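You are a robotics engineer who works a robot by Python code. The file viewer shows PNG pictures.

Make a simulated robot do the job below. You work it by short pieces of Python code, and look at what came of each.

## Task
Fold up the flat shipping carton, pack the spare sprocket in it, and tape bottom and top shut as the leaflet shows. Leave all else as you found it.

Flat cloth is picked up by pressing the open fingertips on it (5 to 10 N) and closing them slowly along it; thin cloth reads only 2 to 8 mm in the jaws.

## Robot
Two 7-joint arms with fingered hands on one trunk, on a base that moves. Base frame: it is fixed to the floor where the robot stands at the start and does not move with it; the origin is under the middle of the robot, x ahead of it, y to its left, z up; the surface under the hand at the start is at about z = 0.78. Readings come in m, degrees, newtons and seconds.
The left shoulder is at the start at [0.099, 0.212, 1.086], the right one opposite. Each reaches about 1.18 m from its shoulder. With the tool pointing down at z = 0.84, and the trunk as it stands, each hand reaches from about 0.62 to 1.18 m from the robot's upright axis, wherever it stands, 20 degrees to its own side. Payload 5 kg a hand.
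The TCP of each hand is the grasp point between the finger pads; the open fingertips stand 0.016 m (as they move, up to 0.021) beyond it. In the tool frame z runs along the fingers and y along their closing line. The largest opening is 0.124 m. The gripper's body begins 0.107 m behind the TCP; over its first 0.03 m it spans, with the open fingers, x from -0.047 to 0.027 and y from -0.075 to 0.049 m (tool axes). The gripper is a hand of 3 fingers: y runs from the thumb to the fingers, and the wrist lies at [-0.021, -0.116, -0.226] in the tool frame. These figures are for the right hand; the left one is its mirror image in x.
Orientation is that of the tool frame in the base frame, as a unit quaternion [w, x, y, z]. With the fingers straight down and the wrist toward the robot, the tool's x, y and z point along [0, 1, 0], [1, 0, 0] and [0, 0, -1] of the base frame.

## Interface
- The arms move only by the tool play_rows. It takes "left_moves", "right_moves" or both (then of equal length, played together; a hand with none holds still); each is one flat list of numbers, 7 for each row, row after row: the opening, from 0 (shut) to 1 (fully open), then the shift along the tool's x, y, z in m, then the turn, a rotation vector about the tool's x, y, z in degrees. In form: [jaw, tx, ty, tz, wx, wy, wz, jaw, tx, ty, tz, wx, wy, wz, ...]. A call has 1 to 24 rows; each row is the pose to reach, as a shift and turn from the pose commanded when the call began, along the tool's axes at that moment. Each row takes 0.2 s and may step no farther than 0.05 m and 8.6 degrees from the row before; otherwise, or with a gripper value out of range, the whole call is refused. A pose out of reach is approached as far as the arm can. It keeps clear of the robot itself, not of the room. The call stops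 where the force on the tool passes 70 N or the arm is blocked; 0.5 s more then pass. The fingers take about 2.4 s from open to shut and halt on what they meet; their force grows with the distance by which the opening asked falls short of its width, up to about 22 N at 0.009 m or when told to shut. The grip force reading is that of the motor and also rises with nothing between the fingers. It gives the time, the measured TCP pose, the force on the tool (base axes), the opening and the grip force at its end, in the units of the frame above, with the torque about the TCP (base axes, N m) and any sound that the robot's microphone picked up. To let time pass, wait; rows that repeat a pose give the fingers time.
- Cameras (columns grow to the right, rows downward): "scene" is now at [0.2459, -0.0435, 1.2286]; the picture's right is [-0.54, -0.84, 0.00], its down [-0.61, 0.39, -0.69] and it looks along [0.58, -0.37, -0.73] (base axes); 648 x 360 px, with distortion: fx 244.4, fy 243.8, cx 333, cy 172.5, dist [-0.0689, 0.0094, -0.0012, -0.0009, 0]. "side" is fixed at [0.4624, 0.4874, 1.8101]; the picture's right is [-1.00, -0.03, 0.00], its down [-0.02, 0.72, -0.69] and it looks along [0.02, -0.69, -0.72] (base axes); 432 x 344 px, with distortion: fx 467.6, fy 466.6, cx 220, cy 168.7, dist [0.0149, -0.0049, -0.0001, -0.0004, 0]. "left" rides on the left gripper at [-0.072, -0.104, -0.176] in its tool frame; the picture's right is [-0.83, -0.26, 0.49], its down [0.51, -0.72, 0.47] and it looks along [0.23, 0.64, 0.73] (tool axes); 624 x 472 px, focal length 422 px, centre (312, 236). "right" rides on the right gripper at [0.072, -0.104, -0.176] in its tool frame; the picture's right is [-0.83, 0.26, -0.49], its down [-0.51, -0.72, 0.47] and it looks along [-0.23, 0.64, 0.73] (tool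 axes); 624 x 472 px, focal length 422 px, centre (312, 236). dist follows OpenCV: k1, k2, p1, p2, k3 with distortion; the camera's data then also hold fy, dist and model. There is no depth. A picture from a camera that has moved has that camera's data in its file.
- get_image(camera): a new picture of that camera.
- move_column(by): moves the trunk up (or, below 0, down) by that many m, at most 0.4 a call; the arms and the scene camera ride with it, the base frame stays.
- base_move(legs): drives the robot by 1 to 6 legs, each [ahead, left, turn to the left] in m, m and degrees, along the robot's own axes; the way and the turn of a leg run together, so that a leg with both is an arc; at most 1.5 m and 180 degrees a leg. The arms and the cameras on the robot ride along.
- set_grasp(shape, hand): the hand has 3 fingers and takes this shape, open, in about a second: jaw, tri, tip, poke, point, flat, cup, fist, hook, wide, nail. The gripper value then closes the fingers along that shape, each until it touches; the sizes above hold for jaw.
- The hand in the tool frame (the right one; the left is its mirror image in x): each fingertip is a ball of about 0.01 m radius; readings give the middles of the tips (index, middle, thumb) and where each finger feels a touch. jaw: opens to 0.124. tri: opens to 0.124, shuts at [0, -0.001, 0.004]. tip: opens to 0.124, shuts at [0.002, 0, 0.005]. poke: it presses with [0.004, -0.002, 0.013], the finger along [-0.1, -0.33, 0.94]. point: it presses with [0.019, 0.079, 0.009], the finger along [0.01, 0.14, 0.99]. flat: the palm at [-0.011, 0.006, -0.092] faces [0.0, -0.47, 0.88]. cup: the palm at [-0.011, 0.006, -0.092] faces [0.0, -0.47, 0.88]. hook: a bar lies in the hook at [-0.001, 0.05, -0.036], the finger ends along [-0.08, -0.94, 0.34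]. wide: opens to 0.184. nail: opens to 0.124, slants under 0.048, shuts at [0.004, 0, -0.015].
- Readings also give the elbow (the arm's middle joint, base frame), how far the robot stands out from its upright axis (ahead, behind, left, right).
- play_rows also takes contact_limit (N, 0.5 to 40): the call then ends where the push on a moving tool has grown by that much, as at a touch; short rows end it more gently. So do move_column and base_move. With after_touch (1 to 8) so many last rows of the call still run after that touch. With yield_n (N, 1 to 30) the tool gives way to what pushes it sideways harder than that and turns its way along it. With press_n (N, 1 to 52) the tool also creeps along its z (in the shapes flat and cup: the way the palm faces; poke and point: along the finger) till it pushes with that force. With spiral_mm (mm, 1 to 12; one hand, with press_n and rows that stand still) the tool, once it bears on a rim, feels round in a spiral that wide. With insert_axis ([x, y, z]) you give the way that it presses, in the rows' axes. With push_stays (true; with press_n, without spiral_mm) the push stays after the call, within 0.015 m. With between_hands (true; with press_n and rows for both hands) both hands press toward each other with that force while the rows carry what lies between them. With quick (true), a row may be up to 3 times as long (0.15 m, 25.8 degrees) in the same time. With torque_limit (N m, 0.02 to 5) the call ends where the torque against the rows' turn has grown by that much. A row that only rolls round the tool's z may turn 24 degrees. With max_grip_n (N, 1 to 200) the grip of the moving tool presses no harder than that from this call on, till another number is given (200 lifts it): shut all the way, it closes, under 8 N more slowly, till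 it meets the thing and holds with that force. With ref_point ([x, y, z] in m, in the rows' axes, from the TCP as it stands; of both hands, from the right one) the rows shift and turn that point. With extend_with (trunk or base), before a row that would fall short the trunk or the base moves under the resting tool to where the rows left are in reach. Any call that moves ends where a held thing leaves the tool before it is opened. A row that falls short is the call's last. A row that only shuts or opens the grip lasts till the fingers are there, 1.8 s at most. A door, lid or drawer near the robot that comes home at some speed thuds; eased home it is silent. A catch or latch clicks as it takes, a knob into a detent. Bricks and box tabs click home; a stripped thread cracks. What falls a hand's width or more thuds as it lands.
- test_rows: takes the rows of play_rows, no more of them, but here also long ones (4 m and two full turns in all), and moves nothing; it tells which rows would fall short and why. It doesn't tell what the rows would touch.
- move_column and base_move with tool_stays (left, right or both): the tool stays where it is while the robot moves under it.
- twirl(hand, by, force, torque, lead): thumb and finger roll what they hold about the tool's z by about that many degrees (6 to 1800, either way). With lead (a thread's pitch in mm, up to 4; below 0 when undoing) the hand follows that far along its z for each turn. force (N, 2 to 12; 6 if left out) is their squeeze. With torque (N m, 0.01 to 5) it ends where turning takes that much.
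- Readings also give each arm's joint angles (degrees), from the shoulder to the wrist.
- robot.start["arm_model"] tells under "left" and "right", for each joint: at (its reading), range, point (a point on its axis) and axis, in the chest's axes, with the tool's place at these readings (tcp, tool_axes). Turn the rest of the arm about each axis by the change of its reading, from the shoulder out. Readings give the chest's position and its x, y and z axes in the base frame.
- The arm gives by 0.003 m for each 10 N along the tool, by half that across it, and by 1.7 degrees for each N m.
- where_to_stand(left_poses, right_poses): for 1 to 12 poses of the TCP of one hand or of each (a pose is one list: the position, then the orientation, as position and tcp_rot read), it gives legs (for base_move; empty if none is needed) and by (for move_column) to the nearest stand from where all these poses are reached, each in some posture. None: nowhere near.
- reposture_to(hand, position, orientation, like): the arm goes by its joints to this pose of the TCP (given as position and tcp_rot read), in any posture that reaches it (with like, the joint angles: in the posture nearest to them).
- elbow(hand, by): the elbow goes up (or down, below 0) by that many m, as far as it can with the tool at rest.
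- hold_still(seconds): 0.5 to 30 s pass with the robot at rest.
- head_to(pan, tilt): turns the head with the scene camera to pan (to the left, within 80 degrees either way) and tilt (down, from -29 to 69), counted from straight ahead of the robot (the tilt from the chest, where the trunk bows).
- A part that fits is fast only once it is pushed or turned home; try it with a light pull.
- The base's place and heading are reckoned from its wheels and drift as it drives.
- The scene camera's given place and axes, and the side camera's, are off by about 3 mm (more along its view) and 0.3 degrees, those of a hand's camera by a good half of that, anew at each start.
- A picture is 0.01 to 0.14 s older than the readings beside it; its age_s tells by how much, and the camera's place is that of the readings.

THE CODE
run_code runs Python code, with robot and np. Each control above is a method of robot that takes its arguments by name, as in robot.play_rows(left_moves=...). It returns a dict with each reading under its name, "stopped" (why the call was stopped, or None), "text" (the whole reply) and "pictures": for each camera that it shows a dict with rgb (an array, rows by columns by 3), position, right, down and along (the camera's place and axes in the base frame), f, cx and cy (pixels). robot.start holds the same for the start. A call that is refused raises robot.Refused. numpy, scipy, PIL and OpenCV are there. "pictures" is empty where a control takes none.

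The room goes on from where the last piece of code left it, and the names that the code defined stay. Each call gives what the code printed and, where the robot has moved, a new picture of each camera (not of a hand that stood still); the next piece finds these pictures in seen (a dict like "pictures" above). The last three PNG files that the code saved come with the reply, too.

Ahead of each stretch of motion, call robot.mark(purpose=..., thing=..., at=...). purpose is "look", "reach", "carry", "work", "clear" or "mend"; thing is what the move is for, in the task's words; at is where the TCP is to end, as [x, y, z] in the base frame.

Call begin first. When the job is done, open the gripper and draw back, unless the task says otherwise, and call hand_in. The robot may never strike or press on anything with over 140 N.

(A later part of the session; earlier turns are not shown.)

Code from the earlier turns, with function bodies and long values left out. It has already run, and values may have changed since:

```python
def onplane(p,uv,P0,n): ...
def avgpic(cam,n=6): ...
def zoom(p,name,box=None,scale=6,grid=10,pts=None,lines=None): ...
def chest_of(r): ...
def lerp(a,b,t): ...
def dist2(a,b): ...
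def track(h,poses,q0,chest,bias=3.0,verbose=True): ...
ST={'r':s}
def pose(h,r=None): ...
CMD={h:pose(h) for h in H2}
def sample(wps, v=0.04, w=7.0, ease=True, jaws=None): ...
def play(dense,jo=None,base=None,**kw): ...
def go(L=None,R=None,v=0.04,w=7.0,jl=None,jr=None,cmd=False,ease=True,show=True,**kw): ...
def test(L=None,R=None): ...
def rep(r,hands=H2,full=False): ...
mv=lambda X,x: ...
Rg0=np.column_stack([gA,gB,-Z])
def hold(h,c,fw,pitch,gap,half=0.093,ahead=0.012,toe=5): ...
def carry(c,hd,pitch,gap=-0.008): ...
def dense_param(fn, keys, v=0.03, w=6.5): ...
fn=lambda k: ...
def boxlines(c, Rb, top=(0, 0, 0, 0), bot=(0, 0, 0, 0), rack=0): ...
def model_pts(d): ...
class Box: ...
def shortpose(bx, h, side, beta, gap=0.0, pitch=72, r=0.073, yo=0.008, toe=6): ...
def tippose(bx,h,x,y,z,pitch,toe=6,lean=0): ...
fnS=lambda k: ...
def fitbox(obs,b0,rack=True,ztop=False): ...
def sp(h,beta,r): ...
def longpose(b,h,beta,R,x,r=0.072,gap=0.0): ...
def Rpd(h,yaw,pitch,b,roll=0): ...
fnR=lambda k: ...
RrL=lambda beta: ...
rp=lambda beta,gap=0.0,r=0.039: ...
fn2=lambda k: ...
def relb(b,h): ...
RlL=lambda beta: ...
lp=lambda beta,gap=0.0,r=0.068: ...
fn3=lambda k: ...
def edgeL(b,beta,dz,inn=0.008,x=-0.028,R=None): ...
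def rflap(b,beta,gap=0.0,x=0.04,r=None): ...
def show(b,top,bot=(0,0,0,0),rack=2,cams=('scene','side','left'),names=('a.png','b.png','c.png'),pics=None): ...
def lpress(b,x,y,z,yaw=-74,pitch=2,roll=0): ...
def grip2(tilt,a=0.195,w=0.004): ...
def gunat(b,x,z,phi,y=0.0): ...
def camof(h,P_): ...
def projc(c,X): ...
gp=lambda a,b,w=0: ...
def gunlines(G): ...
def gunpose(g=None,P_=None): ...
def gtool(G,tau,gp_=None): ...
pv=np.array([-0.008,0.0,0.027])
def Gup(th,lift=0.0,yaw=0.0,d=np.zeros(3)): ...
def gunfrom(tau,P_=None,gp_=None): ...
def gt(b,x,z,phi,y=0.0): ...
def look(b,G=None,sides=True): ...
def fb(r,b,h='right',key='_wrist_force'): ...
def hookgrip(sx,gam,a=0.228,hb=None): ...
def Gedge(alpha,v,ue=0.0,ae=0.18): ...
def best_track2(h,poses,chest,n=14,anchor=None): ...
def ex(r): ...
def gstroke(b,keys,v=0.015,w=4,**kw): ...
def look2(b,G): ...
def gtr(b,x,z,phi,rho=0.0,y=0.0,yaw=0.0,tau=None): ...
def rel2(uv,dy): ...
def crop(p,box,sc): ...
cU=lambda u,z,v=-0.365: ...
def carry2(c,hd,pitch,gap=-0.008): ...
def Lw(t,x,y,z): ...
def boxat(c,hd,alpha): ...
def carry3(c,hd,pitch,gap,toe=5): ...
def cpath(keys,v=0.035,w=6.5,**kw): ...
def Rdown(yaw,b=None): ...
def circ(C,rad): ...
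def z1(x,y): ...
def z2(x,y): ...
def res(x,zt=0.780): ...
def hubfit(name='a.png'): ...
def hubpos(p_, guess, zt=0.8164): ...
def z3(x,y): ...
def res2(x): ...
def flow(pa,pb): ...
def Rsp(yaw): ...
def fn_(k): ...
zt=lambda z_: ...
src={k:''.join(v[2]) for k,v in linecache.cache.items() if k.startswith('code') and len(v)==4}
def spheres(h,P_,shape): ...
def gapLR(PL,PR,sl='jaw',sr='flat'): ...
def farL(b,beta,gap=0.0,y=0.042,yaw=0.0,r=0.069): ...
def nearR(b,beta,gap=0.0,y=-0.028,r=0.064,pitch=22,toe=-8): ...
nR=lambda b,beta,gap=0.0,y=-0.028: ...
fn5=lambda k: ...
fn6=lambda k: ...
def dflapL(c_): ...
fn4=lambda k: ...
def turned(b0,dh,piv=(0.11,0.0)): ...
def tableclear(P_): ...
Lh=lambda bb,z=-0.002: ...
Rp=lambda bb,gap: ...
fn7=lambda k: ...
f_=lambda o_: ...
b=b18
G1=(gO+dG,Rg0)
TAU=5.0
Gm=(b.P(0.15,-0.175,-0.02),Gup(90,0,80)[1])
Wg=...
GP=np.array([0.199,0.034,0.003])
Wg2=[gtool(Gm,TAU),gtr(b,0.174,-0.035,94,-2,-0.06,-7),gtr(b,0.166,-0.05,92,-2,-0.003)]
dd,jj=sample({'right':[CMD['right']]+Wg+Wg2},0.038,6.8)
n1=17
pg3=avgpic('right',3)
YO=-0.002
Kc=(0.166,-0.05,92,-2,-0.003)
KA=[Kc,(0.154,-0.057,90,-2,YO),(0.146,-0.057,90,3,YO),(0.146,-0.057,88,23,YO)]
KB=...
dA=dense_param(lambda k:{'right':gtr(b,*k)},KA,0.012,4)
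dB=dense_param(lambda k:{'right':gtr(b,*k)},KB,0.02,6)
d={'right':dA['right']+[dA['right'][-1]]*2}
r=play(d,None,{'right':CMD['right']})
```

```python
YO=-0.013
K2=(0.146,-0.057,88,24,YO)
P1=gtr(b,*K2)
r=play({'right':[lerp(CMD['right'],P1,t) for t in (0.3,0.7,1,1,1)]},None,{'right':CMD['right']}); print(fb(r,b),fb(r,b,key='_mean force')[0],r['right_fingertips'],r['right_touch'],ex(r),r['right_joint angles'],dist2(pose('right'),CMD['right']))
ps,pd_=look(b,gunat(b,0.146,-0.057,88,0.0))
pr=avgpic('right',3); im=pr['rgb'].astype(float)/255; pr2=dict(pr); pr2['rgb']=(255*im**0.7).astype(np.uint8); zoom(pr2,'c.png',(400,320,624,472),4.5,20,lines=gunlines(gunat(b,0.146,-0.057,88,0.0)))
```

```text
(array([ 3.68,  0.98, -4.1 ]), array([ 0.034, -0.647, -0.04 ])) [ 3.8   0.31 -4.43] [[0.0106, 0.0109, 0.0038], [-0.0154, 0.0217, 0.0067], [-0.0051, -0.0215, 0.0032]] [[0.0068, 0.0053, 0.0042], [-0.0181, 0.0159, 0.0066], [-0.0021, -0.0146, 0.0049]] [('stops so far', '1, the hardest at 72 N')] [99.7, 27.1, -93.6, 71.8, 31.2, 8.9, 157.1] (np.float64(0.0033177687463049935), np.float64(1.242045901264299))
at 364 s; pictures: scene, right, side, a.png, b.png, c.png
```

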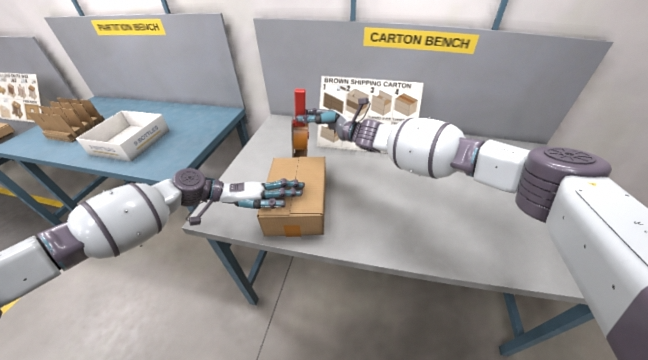

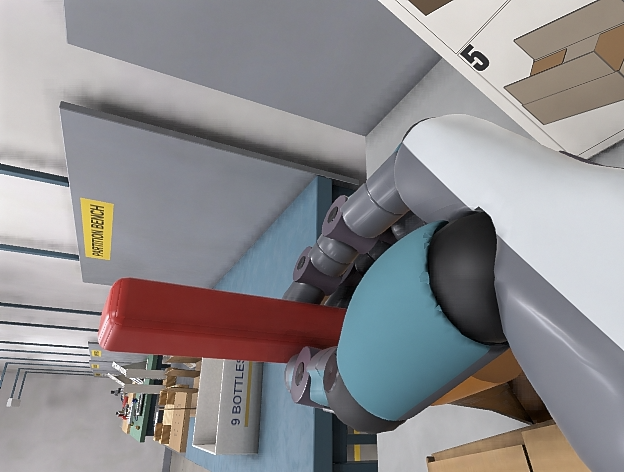

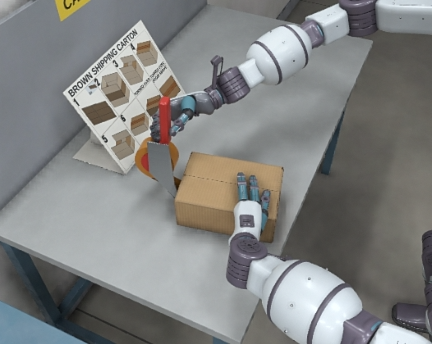

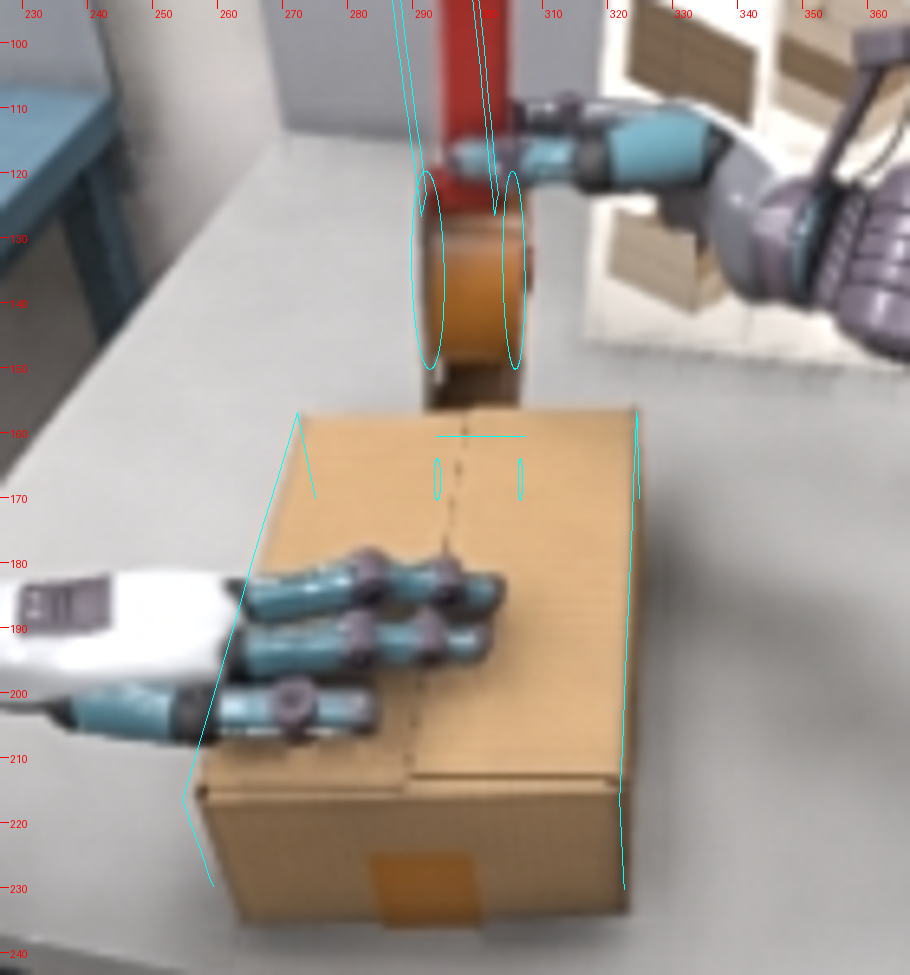

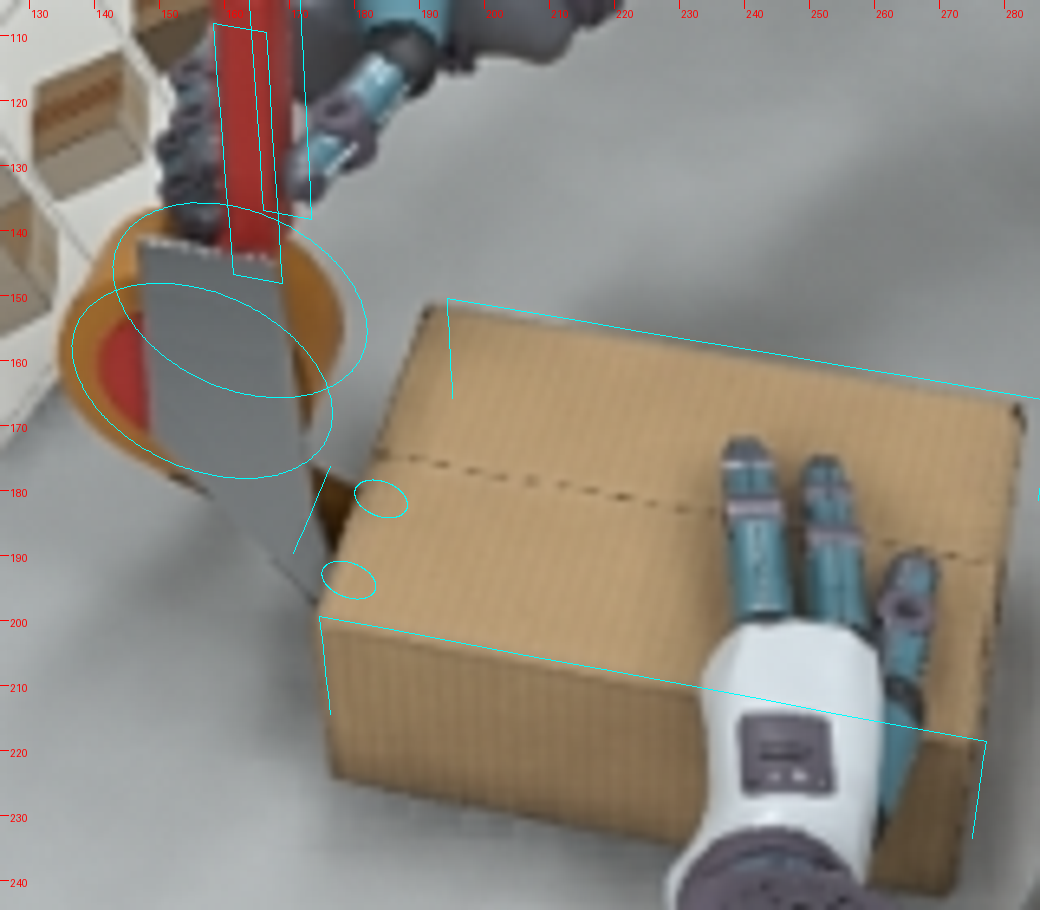

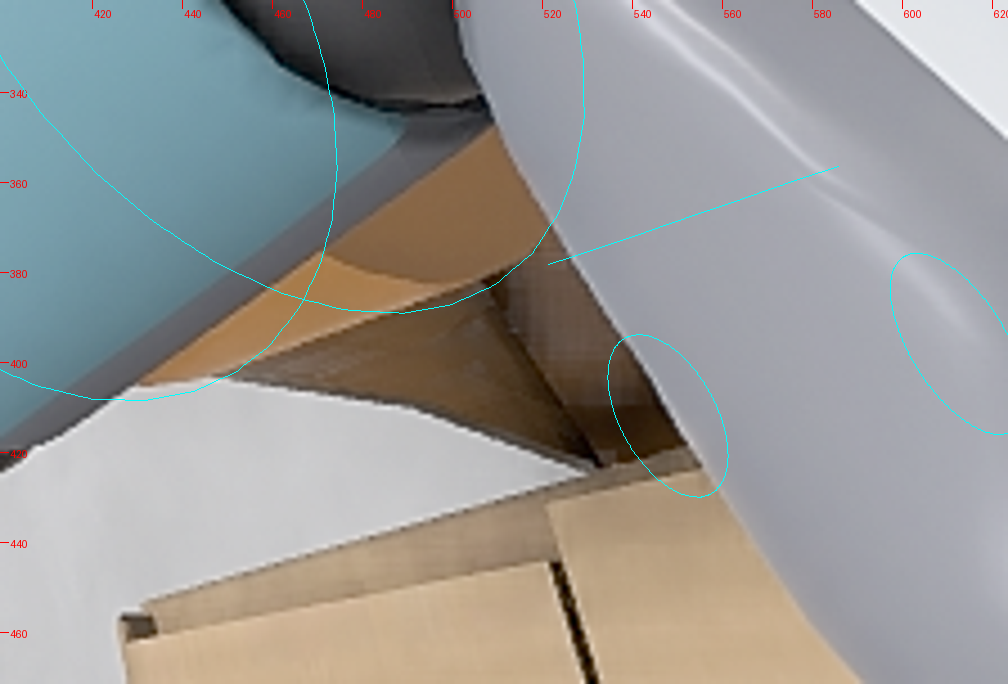

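```python
K3=(0.146,-0.008,87,24,YO)
r=gstroke(b,[K2,K3],v=0.007); print(fb(r,b),r['right_fingertips'],ex(r))
if not r['stopped']:
    K4=(0.105,0.0145,56,17,-0.011)
    r=gstroke(b,[K3,(0.145,0.002,76,20,-0.012),(0.139,0.011,66,19,-0.012),(0.128,0.0145,59,18,-0.011),K4],v=0.012,w=4); print(fb(r,b),r['right_fingertips'],ex(r),r['right_joint angles'])
print(fb(r,b,'left'))
ps,pd_=look(b,gunat(b,0.105,0.0145,56,0.0))
pr=avgpic('right',3); im=pr['rgb'].astype(float)/255; pr2=dict(pr); pr2['rgb']=(255*im**0.7).astype(np.uint8); zoom(pr2,'c.png',(300,250,624,472),3.2,20)
```

```text
(array([ 4.51,  0.44, -4.1 ]), array([ 0.003, -0.694, -0.09 ])) [[0.0087, 0.0116, 0.0037], [-0.0157, 0.0218, 0.0053], [-0.0051, -0.0215, 0.0032]] [('heard', 'rip'), ('stops so far', '1, the hardest at 72 N')]
(array([0.47, 0.2 , 4.1 ]), array([ 0.007, -0.52 , -0.02 ])) [[0.0082, 0.0127, 0.0051], [-0.0159, 0.0193, 0.0059], [-0.0008, -0.0216, 0.003]] [('heard', 'rip'), ('stops so far', '1, the hardest at 72 N')] [70.0, 30.7, -57.1, 94.7, 18.5, 8.5, 113.7]
(array([-1.49,  3.67, 24.  ]), array([-0.681,  0.224,  0.1  ]))
at 369 s; pictures: scene, right, left, side, a.png, b.png, c.png
```

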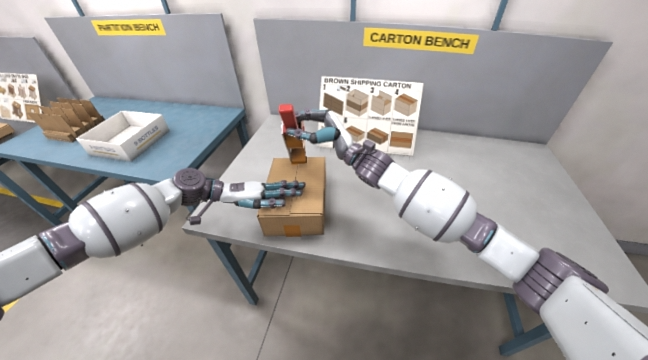

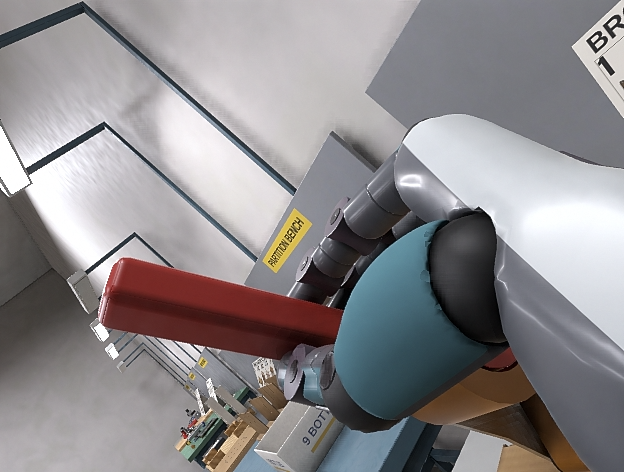

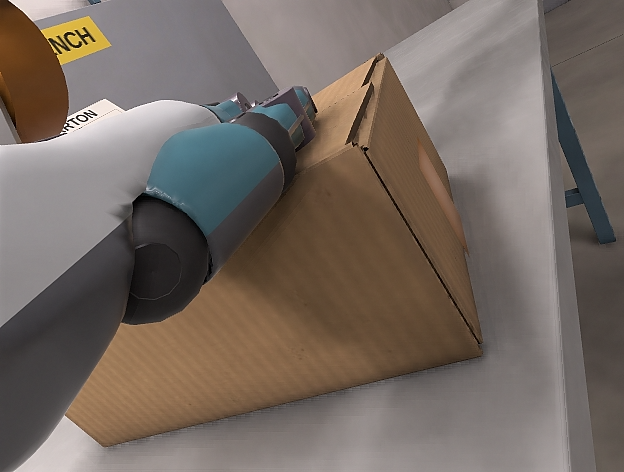

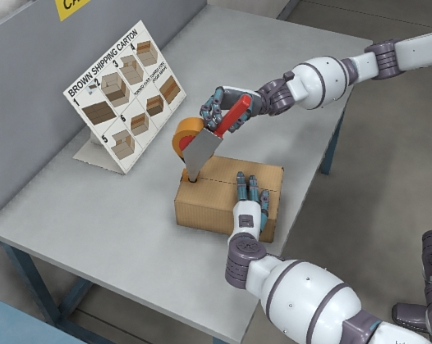

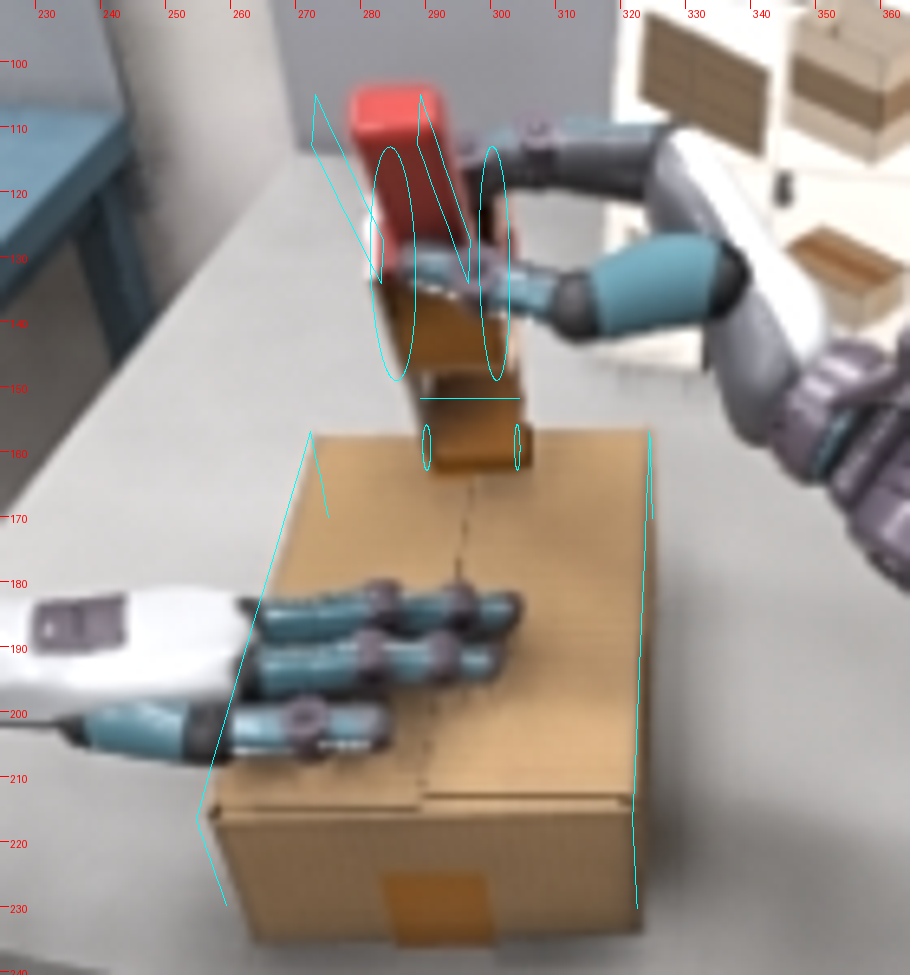

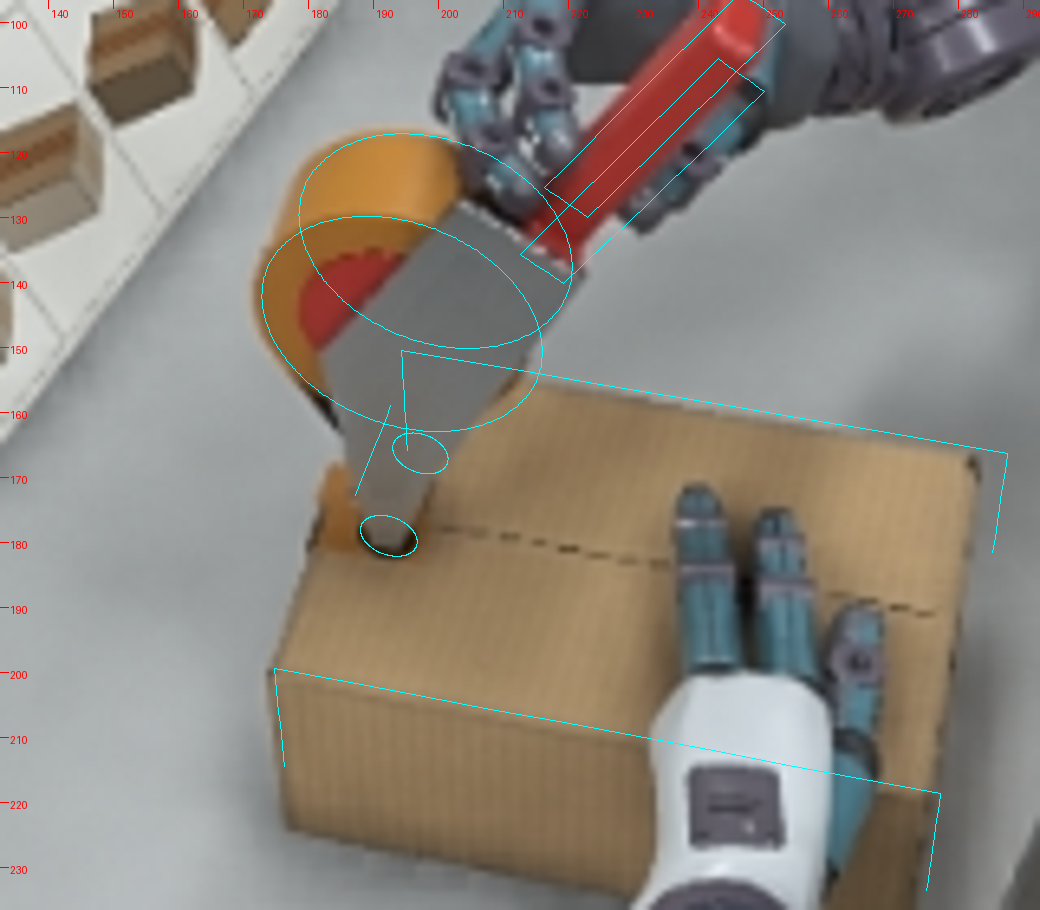

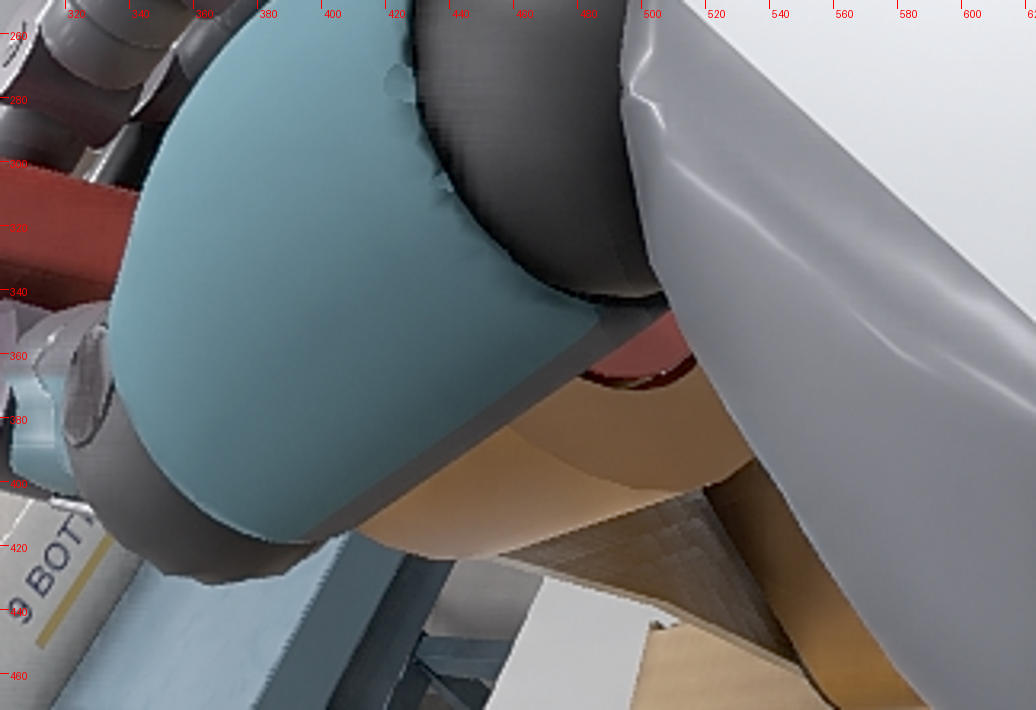

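```python
K5=(0.022,0.015,56,17,-0.008)
r=gstroke(b,[K4,(0.07,0.015,56,17,-0.009),K5],v=0.012); print(fb(r,b),r['right_fingertips'],ex(r),r['right_joint angles']); print(fb(r,b,'left'),relb(b,'left'))
ps,pd_=look(b,gunat(b,0.022,0.015,56,0.0))
keysR=[K5,(-0.06,0.015,54,17,-0.008),(-0.127,0.015,50,16,-0.008),(-0.126,0.015,40,9,-0.007),(-0.126,0.015,25,2,-0.006),(-0.127,0.015,10,-4,-0.005),(-0.158,0.0,0,-6,-0.003),(-0.150,-0.016,-2,-11,-0.002),(-0.1495,-0.048,-1,-11,-0.002)]
dR=dense_param(lambda k:{'right':gtr(b,*k)},keysR,0.03,6.0); print(len(dR['right']))
test(R=dR['right'][:24])
o=track('right',dR['right'][1::2],ST['r']['right_joint angles'],chest_of(ST['r']),bias=1.0)
```

```text
(array([-0.16,  0.27,  6.3 ]), array([ 0.008, -0.427, -0.04 ])) [[0.0082, 0.0127, 0.0051], [-0.0159, 0.0193, 0.0059], [-0.0005, -0.0215, 0.0046]] [('heard', 'rip, rip'), ('stops so far', '1, the hardest at 72 N')] [60.3, 32.2, -51.3, 107.5, 17.5, 1.6, 109.1]
(array([ 1.57,  3.7 , 24.  ]), array([-0.653,  0.527, -0.17 ])) ('tips', [[-0.0552, -0.0214, 0.011], [-0.0212, -0.0256, 0.0105]], 'touch', [[-0.0553, -0.0209, 0.0026], [-0.0211, -0.0257, 0.0023], [-0.0991, 0.0897, 0.004]])
21
every row is in reach
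right fingertips at the last pose, as now bent (base frame): [[0.097, -0.272, 0.878], [0.12, -0.273, 0.889], [0.111, -0.275, 0.845]]
r [ 55.  33. -49. 114.  17.  -1. 107.] err 0.000 elbow [-0.21 -0.99  0.91] wrist [-0.   -0.61  1.  ]
r [ 47.  34. -46. 121.  15.  -3. 103.] err 0.000 elbow [-0.25 -1.    0.89] wrist [-0.06 -0.62  1.  ]
r [ 40.  34. -44. 127.  11.  -2.  99.] err 0.000 elbow [-0.3  -1.01  0.87] wrist [-0.12 -0.63  0.99]
r [ 38.  33. -45. 125.   6.   8.  93.] err 0.000 elbow [-0.31 -1.01  0.87] wrist [-0.12 -0.63  0.96]
r [ 36.  33. -45. 121.   0.  19.  87.] err 0.000 elbow [-0.33 -1.01  0.86] wrist [-0.11 -0.63  0.93]
r [ 35.  32. -45. 118.  -5.  30.  81.] err 0.000 elbow [-0.33 -1.01  0.86] wrist [-0.11 -0.63  0.9 ]
r [ 35.  31. -46. 114. -10.  40.  74.] err 0.000 elbow [-0.33 -1.    0.85] wrist [-0.1  -0.62  0.87]
r [ 35.  30. -46. 110. -14.  49.  67.] err 0.000 elbow [-0.33 -0.99  0.85] wrist [-0.09 -0.62  0.85]
r [ 33.  30. -47. 107. -20.  58.  58.] err 0.000 elbow [-0.35 -0.99  0.84] wrist [-0.1  -0.62  0.81]
r [ 35.  28. -47. 100. -24.  66.  52.] err 0.000 elbow [-0.34 -0.97  0.84] wrist [-0.08 -0.62  0.78]
at 372 s; pictures: scene, right, side, a.png, b.png
```

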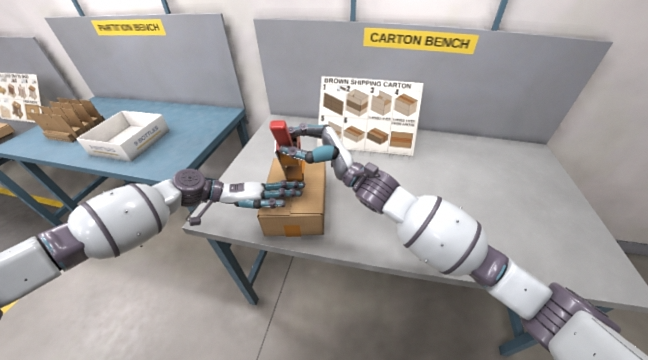

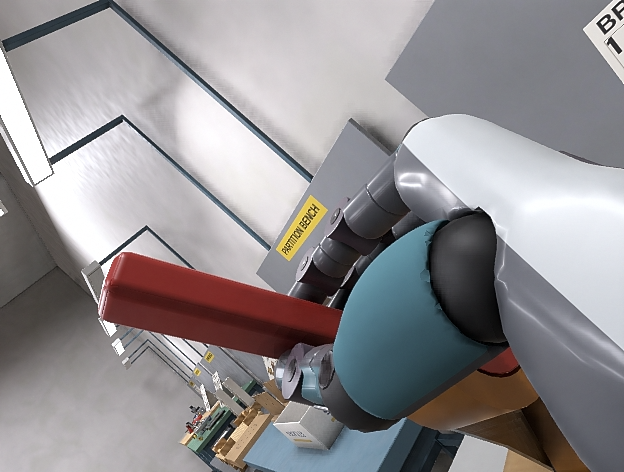

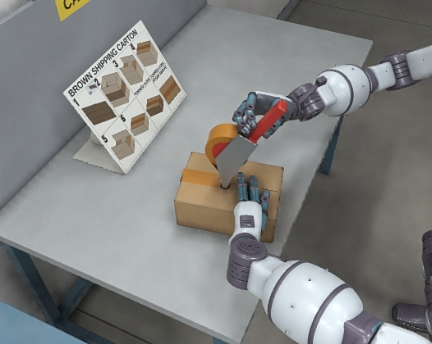

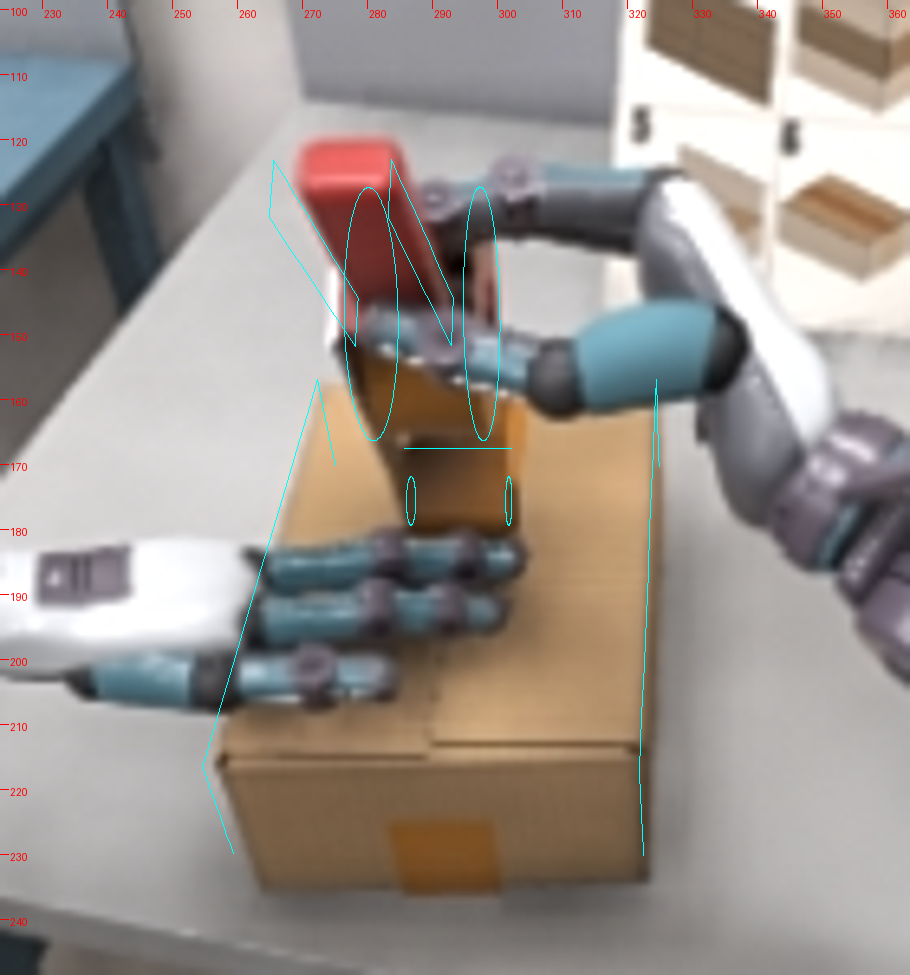

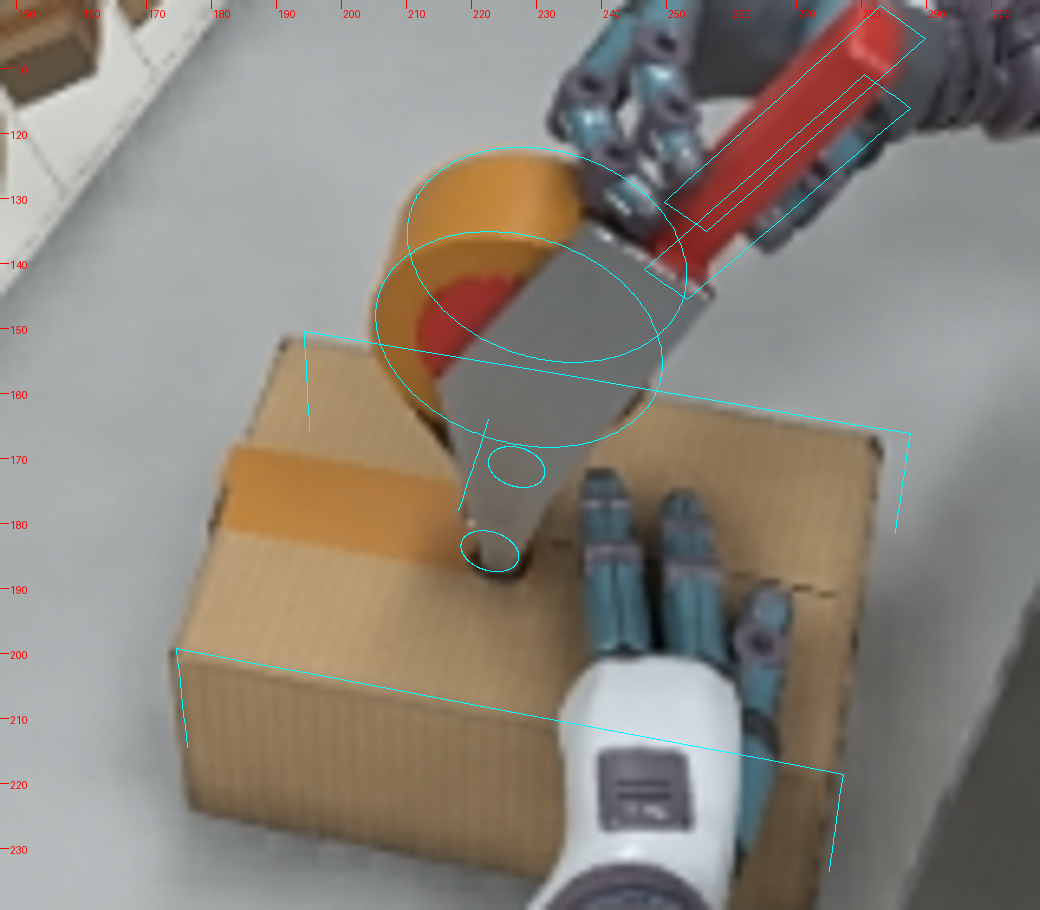

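```python
Wl=[lpress(b,-0.033,-0.026,0.017,-73,4),lpress(b,-0.034,0.002,0.024,-73,7),lpress(b,-0.026,0.046,0.021,-73,9),lpress(b,-0.022,0.057,0.001,-73,10)]
robot.mark(purpose='work',thing='carton: hold it while taping',at=[float(x) for x in lpress(b,-0.022,0.057,-0.010,-73,10)[0]])
r=go(L=Wl,cmd=True,v=0.018); print(relb(b,'left'),fb(r,b,'left'),fb(r,b),ex(r))
if not r['stopped']:
    robot.mark(purpose='work',thing='tape on the top of the carton',at=[float(x) for x in gtr(b,-0.1495,-0.048,-1,-11)[0]])
    Lp=lpress(b,-0.022,0.057,-0.010,-73,10)
    K6=(-0.119,0.015,52,16,-0.008)
    d=dense_param(lambda k:{'right':gtr(b,*k)},[K5,(-0.06,0.015,55,17,-0.008),K6],0.014,4)
    N=len(d['right']); d['left']=[lerp(CMD['left'],Lp,min(1,(i+1)/4)) for i in range(N)]
    r=play(d,base=dict(CMD)); print(fb(r,b),r['right_fingertips'],ex(r),r['right_joint angles'],dist2(pose('right'),CMD['right'])); print(fb(r,b,'left'),relb(b,'left'))
    ps,pd_,pl=look2(b,gunat(b,-0.119,0.015,52,0.0))
```

```text
l t=373.9 p [0.4171, -0.1717, 0.8198] F [-2.2, -1.3, 6.7] M [-0.64, -0.16, -0.19] w 0.0 g 0.0 q [ 75  64 -68  91 129 -47 -77]
   touch [array([ 0.4088, -0.2761,  0.8845]), array([ 0.4412, -0.2885,  0.8841]), None]
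   stops so far 1, the hardest at 72 N
('tips', [[-0.0566, 0.0592, 0.0104], [-0.0223, 0.0546, 0.0101]], 'touch', [[-0.0568, 0.0591, 0.0028], [-0.0225, 0.0536, 0.0024], None]) (array([-1.88, -1.73,  6.7 ]), array([-0.593, -0.289, -0.19 ])) (array([0.45, 0.3 , 5.7 ]), array([ 0.03 , -0.484, -0.01 ])) [('stops so far', '1, the hardest at 72 N')]
(array([ 0.95, -0.62,  2.4 ]), array([ 0.016, -0.416, -0.01 ])) [[0.0082, 0.0127, 0.0051], [-0.0167, 0.0185, 0.0054], [0.0013, -0.0225, 0.0036]] [('heard', 'rip, rip'), ('stops so far', '1, the hardest at 72 N')] [41.7, 33.1, -44.1, 126.0, 11.3, -3.1, 99.9] (np.float64(0.0030006102207307643), np.float64(0.9498611228066788))
(array([-0.17, -7.91, 23.  ]), array([-1.814, -0.75 , -0.3  ])) ('tips', [[-0.055, 0.0583, 0.0089], [-0.0224, 0.0552, 0.0093]], 'touch', [[-0.0557, 0.0602, 0.0035], [-0.0228, 0.0561, 0.0039], None])
at 377 s; pictures: scene, right, left, side, a.png, b.png, c.png
```

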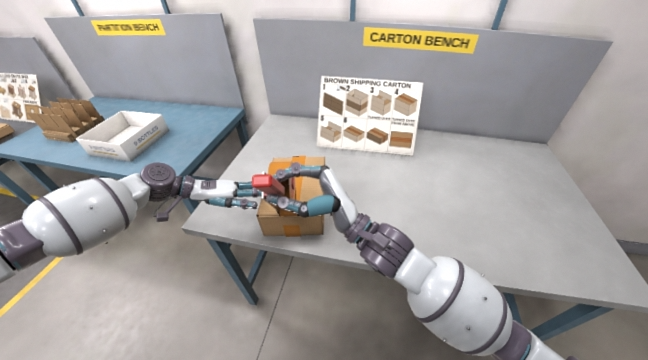

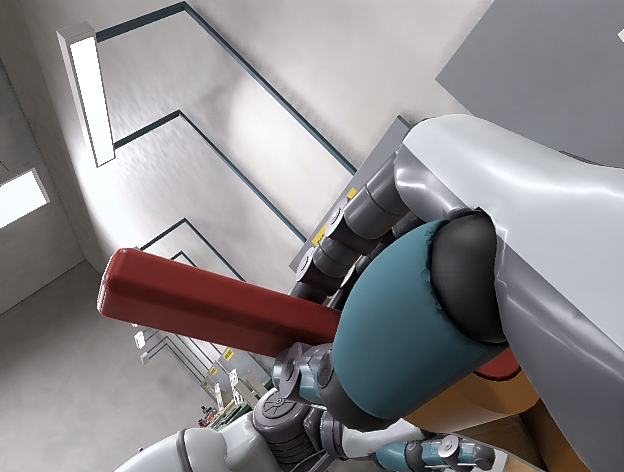

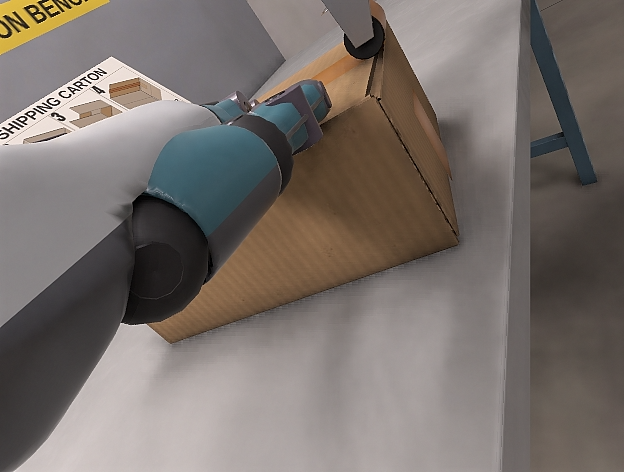

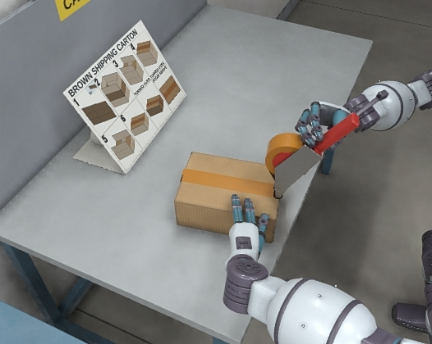

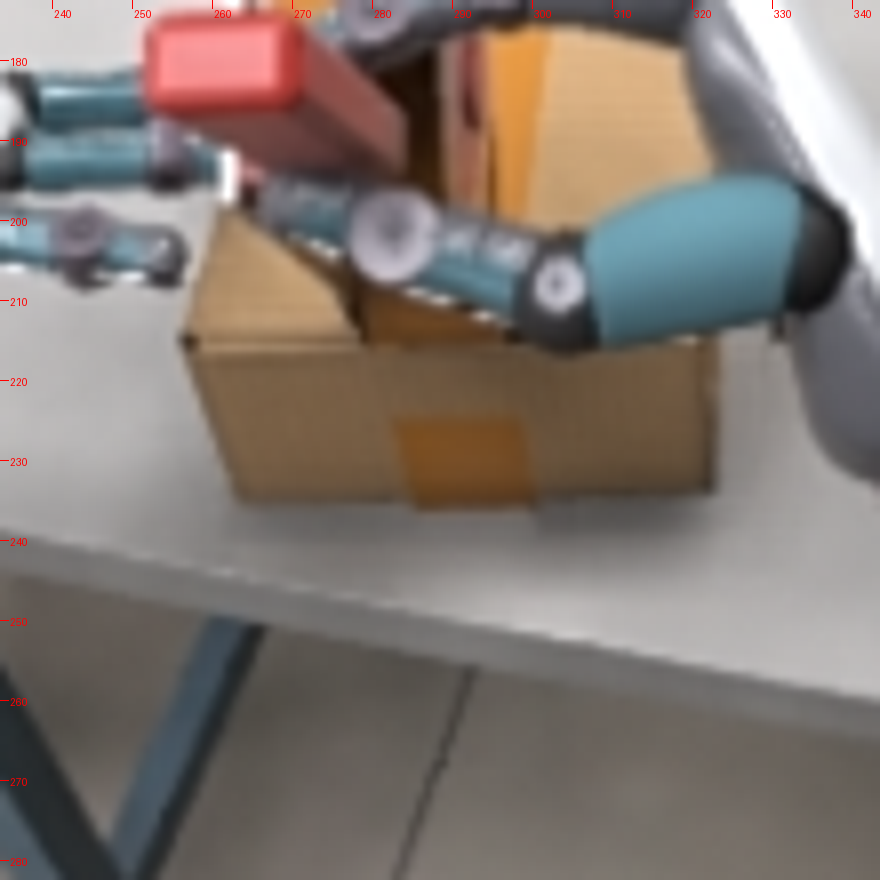

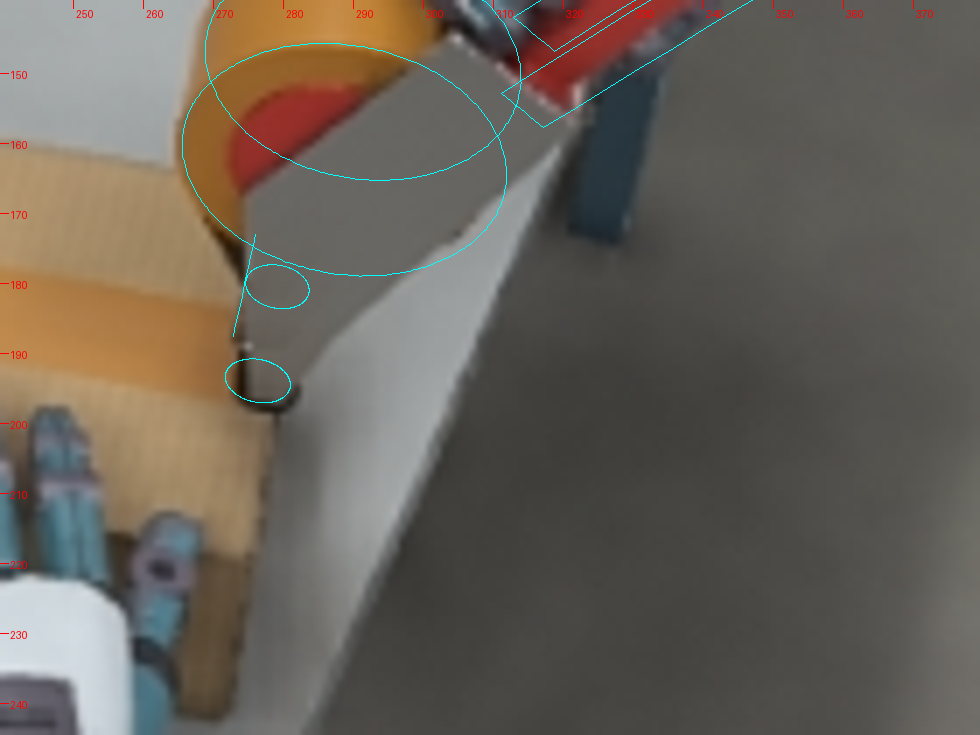

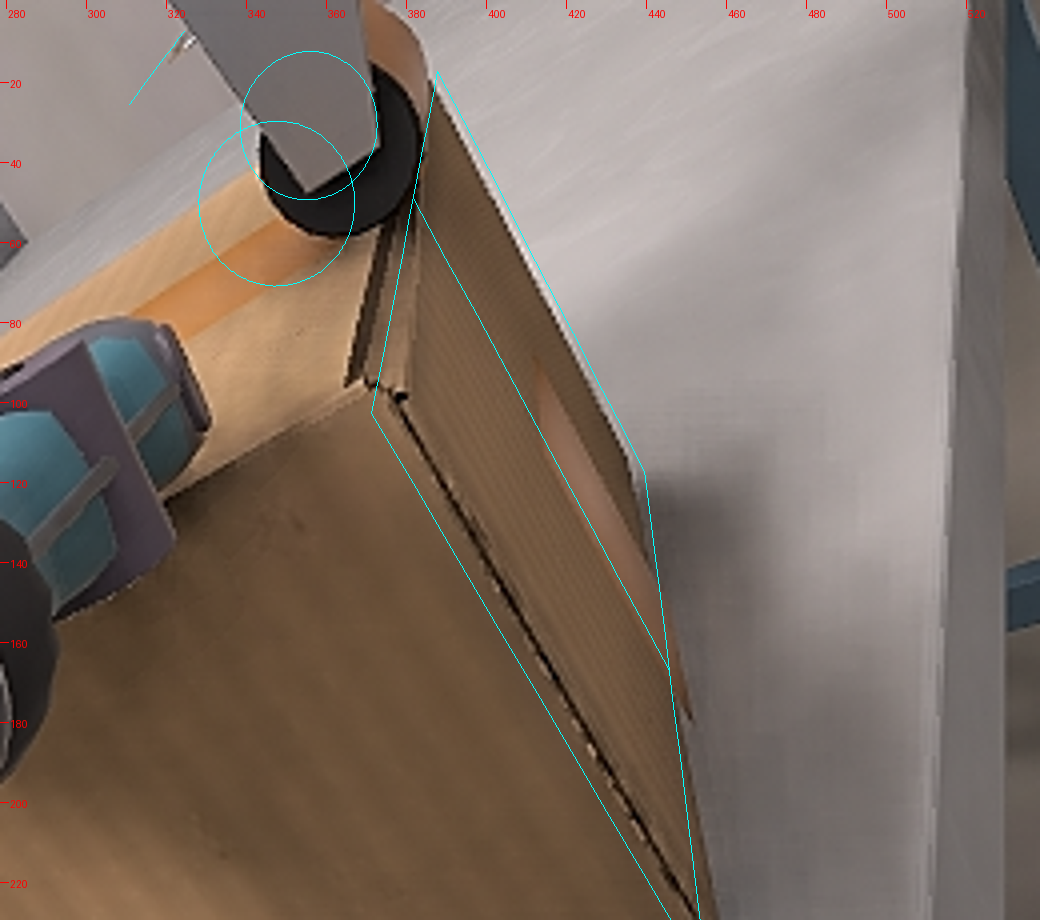

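```python
X=onplane(pl,np.array([363.7,38.0]),b.P(0,0.025,0),b.y); print('roller',np.round(b.inv(X),4))
for uv,yy in (((380,98.5),0.089),((386.3,19),-0.089)): print('wall top',np.round(b.inv(onplane(pl,np.array(uv,float),b.P(0,yy,0),b.y)),4))
pT,RT=pose('right'); pin=pT+RT@np.array([0,0,0.004]); print('pinch',np.round(b.inv(pin),4),'cmd',np.round(b.inv(CMD['right'][0]+CMD['right'][1]@np.array([0,0,0.004])),4))
dd_=b.inv(pin)-b.inv(X); L_=np.hypot(dd_[0],dd_[2]); print('len',L_,np.hypot(*GP[:2]),'angle',np.degrees(np.arctan2(dd_[2],-dd_[0]))-np.degrees(np.arctan2(GP[1],GP[0])))
zoom(pd_,'a.png',(170,140,300,225),8,5)
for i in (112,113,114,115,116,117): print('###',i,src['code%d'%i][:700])
```

```text
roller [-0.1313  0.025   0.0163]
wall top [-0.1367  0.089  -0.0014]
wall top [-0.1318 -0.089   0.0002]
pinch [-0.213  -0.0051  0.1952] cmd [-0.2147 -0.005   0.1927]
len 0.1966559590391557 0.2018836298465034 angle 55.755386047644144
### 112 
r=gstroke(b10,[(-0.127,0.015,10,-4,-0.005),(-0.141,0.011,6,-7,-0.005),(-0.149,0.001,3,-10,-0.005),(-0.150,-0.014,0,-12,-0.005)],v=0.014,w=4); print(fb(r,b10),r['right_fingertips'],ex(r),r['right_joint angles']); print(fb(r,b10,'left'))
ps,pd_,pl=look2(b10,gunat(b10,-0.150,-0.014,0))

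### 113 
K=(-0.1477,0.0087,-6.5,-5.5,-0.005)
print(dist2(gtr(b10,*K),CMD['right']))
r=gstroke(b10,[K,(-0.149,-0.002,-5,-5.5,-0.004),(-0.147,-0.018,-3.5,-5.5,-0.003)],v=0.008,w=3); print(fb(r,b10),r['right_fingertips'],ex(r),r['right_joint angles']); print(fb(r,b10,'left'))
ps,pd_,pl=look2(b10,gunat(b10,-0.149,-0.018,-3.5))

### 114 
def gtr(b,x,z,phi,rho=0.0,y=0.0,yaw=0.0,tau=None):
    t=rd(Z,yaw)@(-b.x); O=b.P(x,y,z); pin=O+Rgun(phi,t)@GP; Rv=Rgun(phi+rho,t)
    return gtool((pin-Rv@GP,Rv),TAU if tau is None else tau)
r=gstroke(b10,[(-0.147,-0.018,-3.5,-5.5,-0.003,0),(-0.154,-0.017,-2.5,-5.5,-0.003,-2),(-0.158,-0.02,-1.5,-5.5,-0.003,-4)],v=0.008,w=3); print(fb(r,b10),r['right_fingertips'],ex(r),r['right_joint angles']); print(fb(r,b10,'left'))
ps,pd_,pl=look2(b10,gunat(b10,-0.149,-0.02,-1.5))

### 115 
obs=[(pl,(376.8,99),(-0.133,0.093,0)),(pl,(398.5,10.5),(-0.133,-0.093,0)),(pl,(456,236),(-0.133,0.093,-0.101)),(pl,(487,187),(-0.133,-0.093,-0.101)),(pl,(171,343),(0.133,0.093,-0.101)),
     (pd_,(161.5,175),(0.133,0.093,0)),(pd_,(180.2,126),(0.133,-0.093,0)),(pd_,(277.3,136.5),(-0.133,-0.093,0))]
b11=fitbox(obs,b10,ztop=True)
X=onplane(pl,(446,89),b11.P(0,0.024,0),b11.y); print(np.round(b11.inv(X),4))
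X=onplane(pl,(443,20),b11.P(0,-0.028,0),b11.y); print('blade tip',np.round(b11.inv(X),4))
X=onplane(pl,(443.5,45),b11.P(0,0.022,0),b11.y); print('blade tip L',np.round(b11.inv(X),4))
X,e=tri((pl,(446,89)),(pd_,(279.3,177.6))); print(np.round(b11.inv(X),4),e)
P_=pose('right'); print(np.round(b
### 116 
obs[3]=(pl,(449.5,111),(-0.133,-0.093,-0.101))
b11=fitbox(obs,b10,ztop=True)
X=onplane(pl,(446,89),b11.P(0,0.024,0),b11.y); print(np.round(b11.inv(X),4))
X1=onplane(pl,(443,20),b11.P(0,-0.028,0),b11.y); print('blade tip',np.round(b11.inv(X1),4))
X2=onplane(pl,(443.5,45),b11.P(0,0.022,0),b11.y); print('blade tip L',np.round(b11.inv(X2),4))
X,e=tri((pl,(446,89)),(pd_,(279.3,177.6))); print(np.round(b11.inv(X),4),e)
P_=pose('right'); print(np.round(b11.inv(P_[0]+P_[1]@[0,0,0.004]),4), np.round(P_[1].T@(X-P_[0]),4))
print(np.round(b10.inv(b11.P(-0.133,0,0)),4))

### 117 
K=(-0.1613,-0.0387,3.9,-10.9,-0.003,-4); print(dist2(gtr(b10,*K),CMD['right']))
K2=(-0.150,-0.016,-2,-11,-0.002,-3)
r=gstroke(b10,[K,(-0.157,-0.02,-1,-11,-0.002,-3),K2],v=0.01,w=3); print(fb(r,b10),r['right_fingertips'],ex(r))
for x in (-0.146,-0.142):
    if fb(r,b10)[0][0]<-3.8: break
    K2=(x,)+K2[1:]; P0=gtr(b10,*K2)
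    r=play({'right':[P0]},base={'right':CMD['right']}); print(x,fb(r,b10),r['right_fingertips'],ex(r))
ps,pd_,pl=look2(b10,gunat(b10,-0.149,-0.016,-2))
at 377 s; pictures: a.png
```

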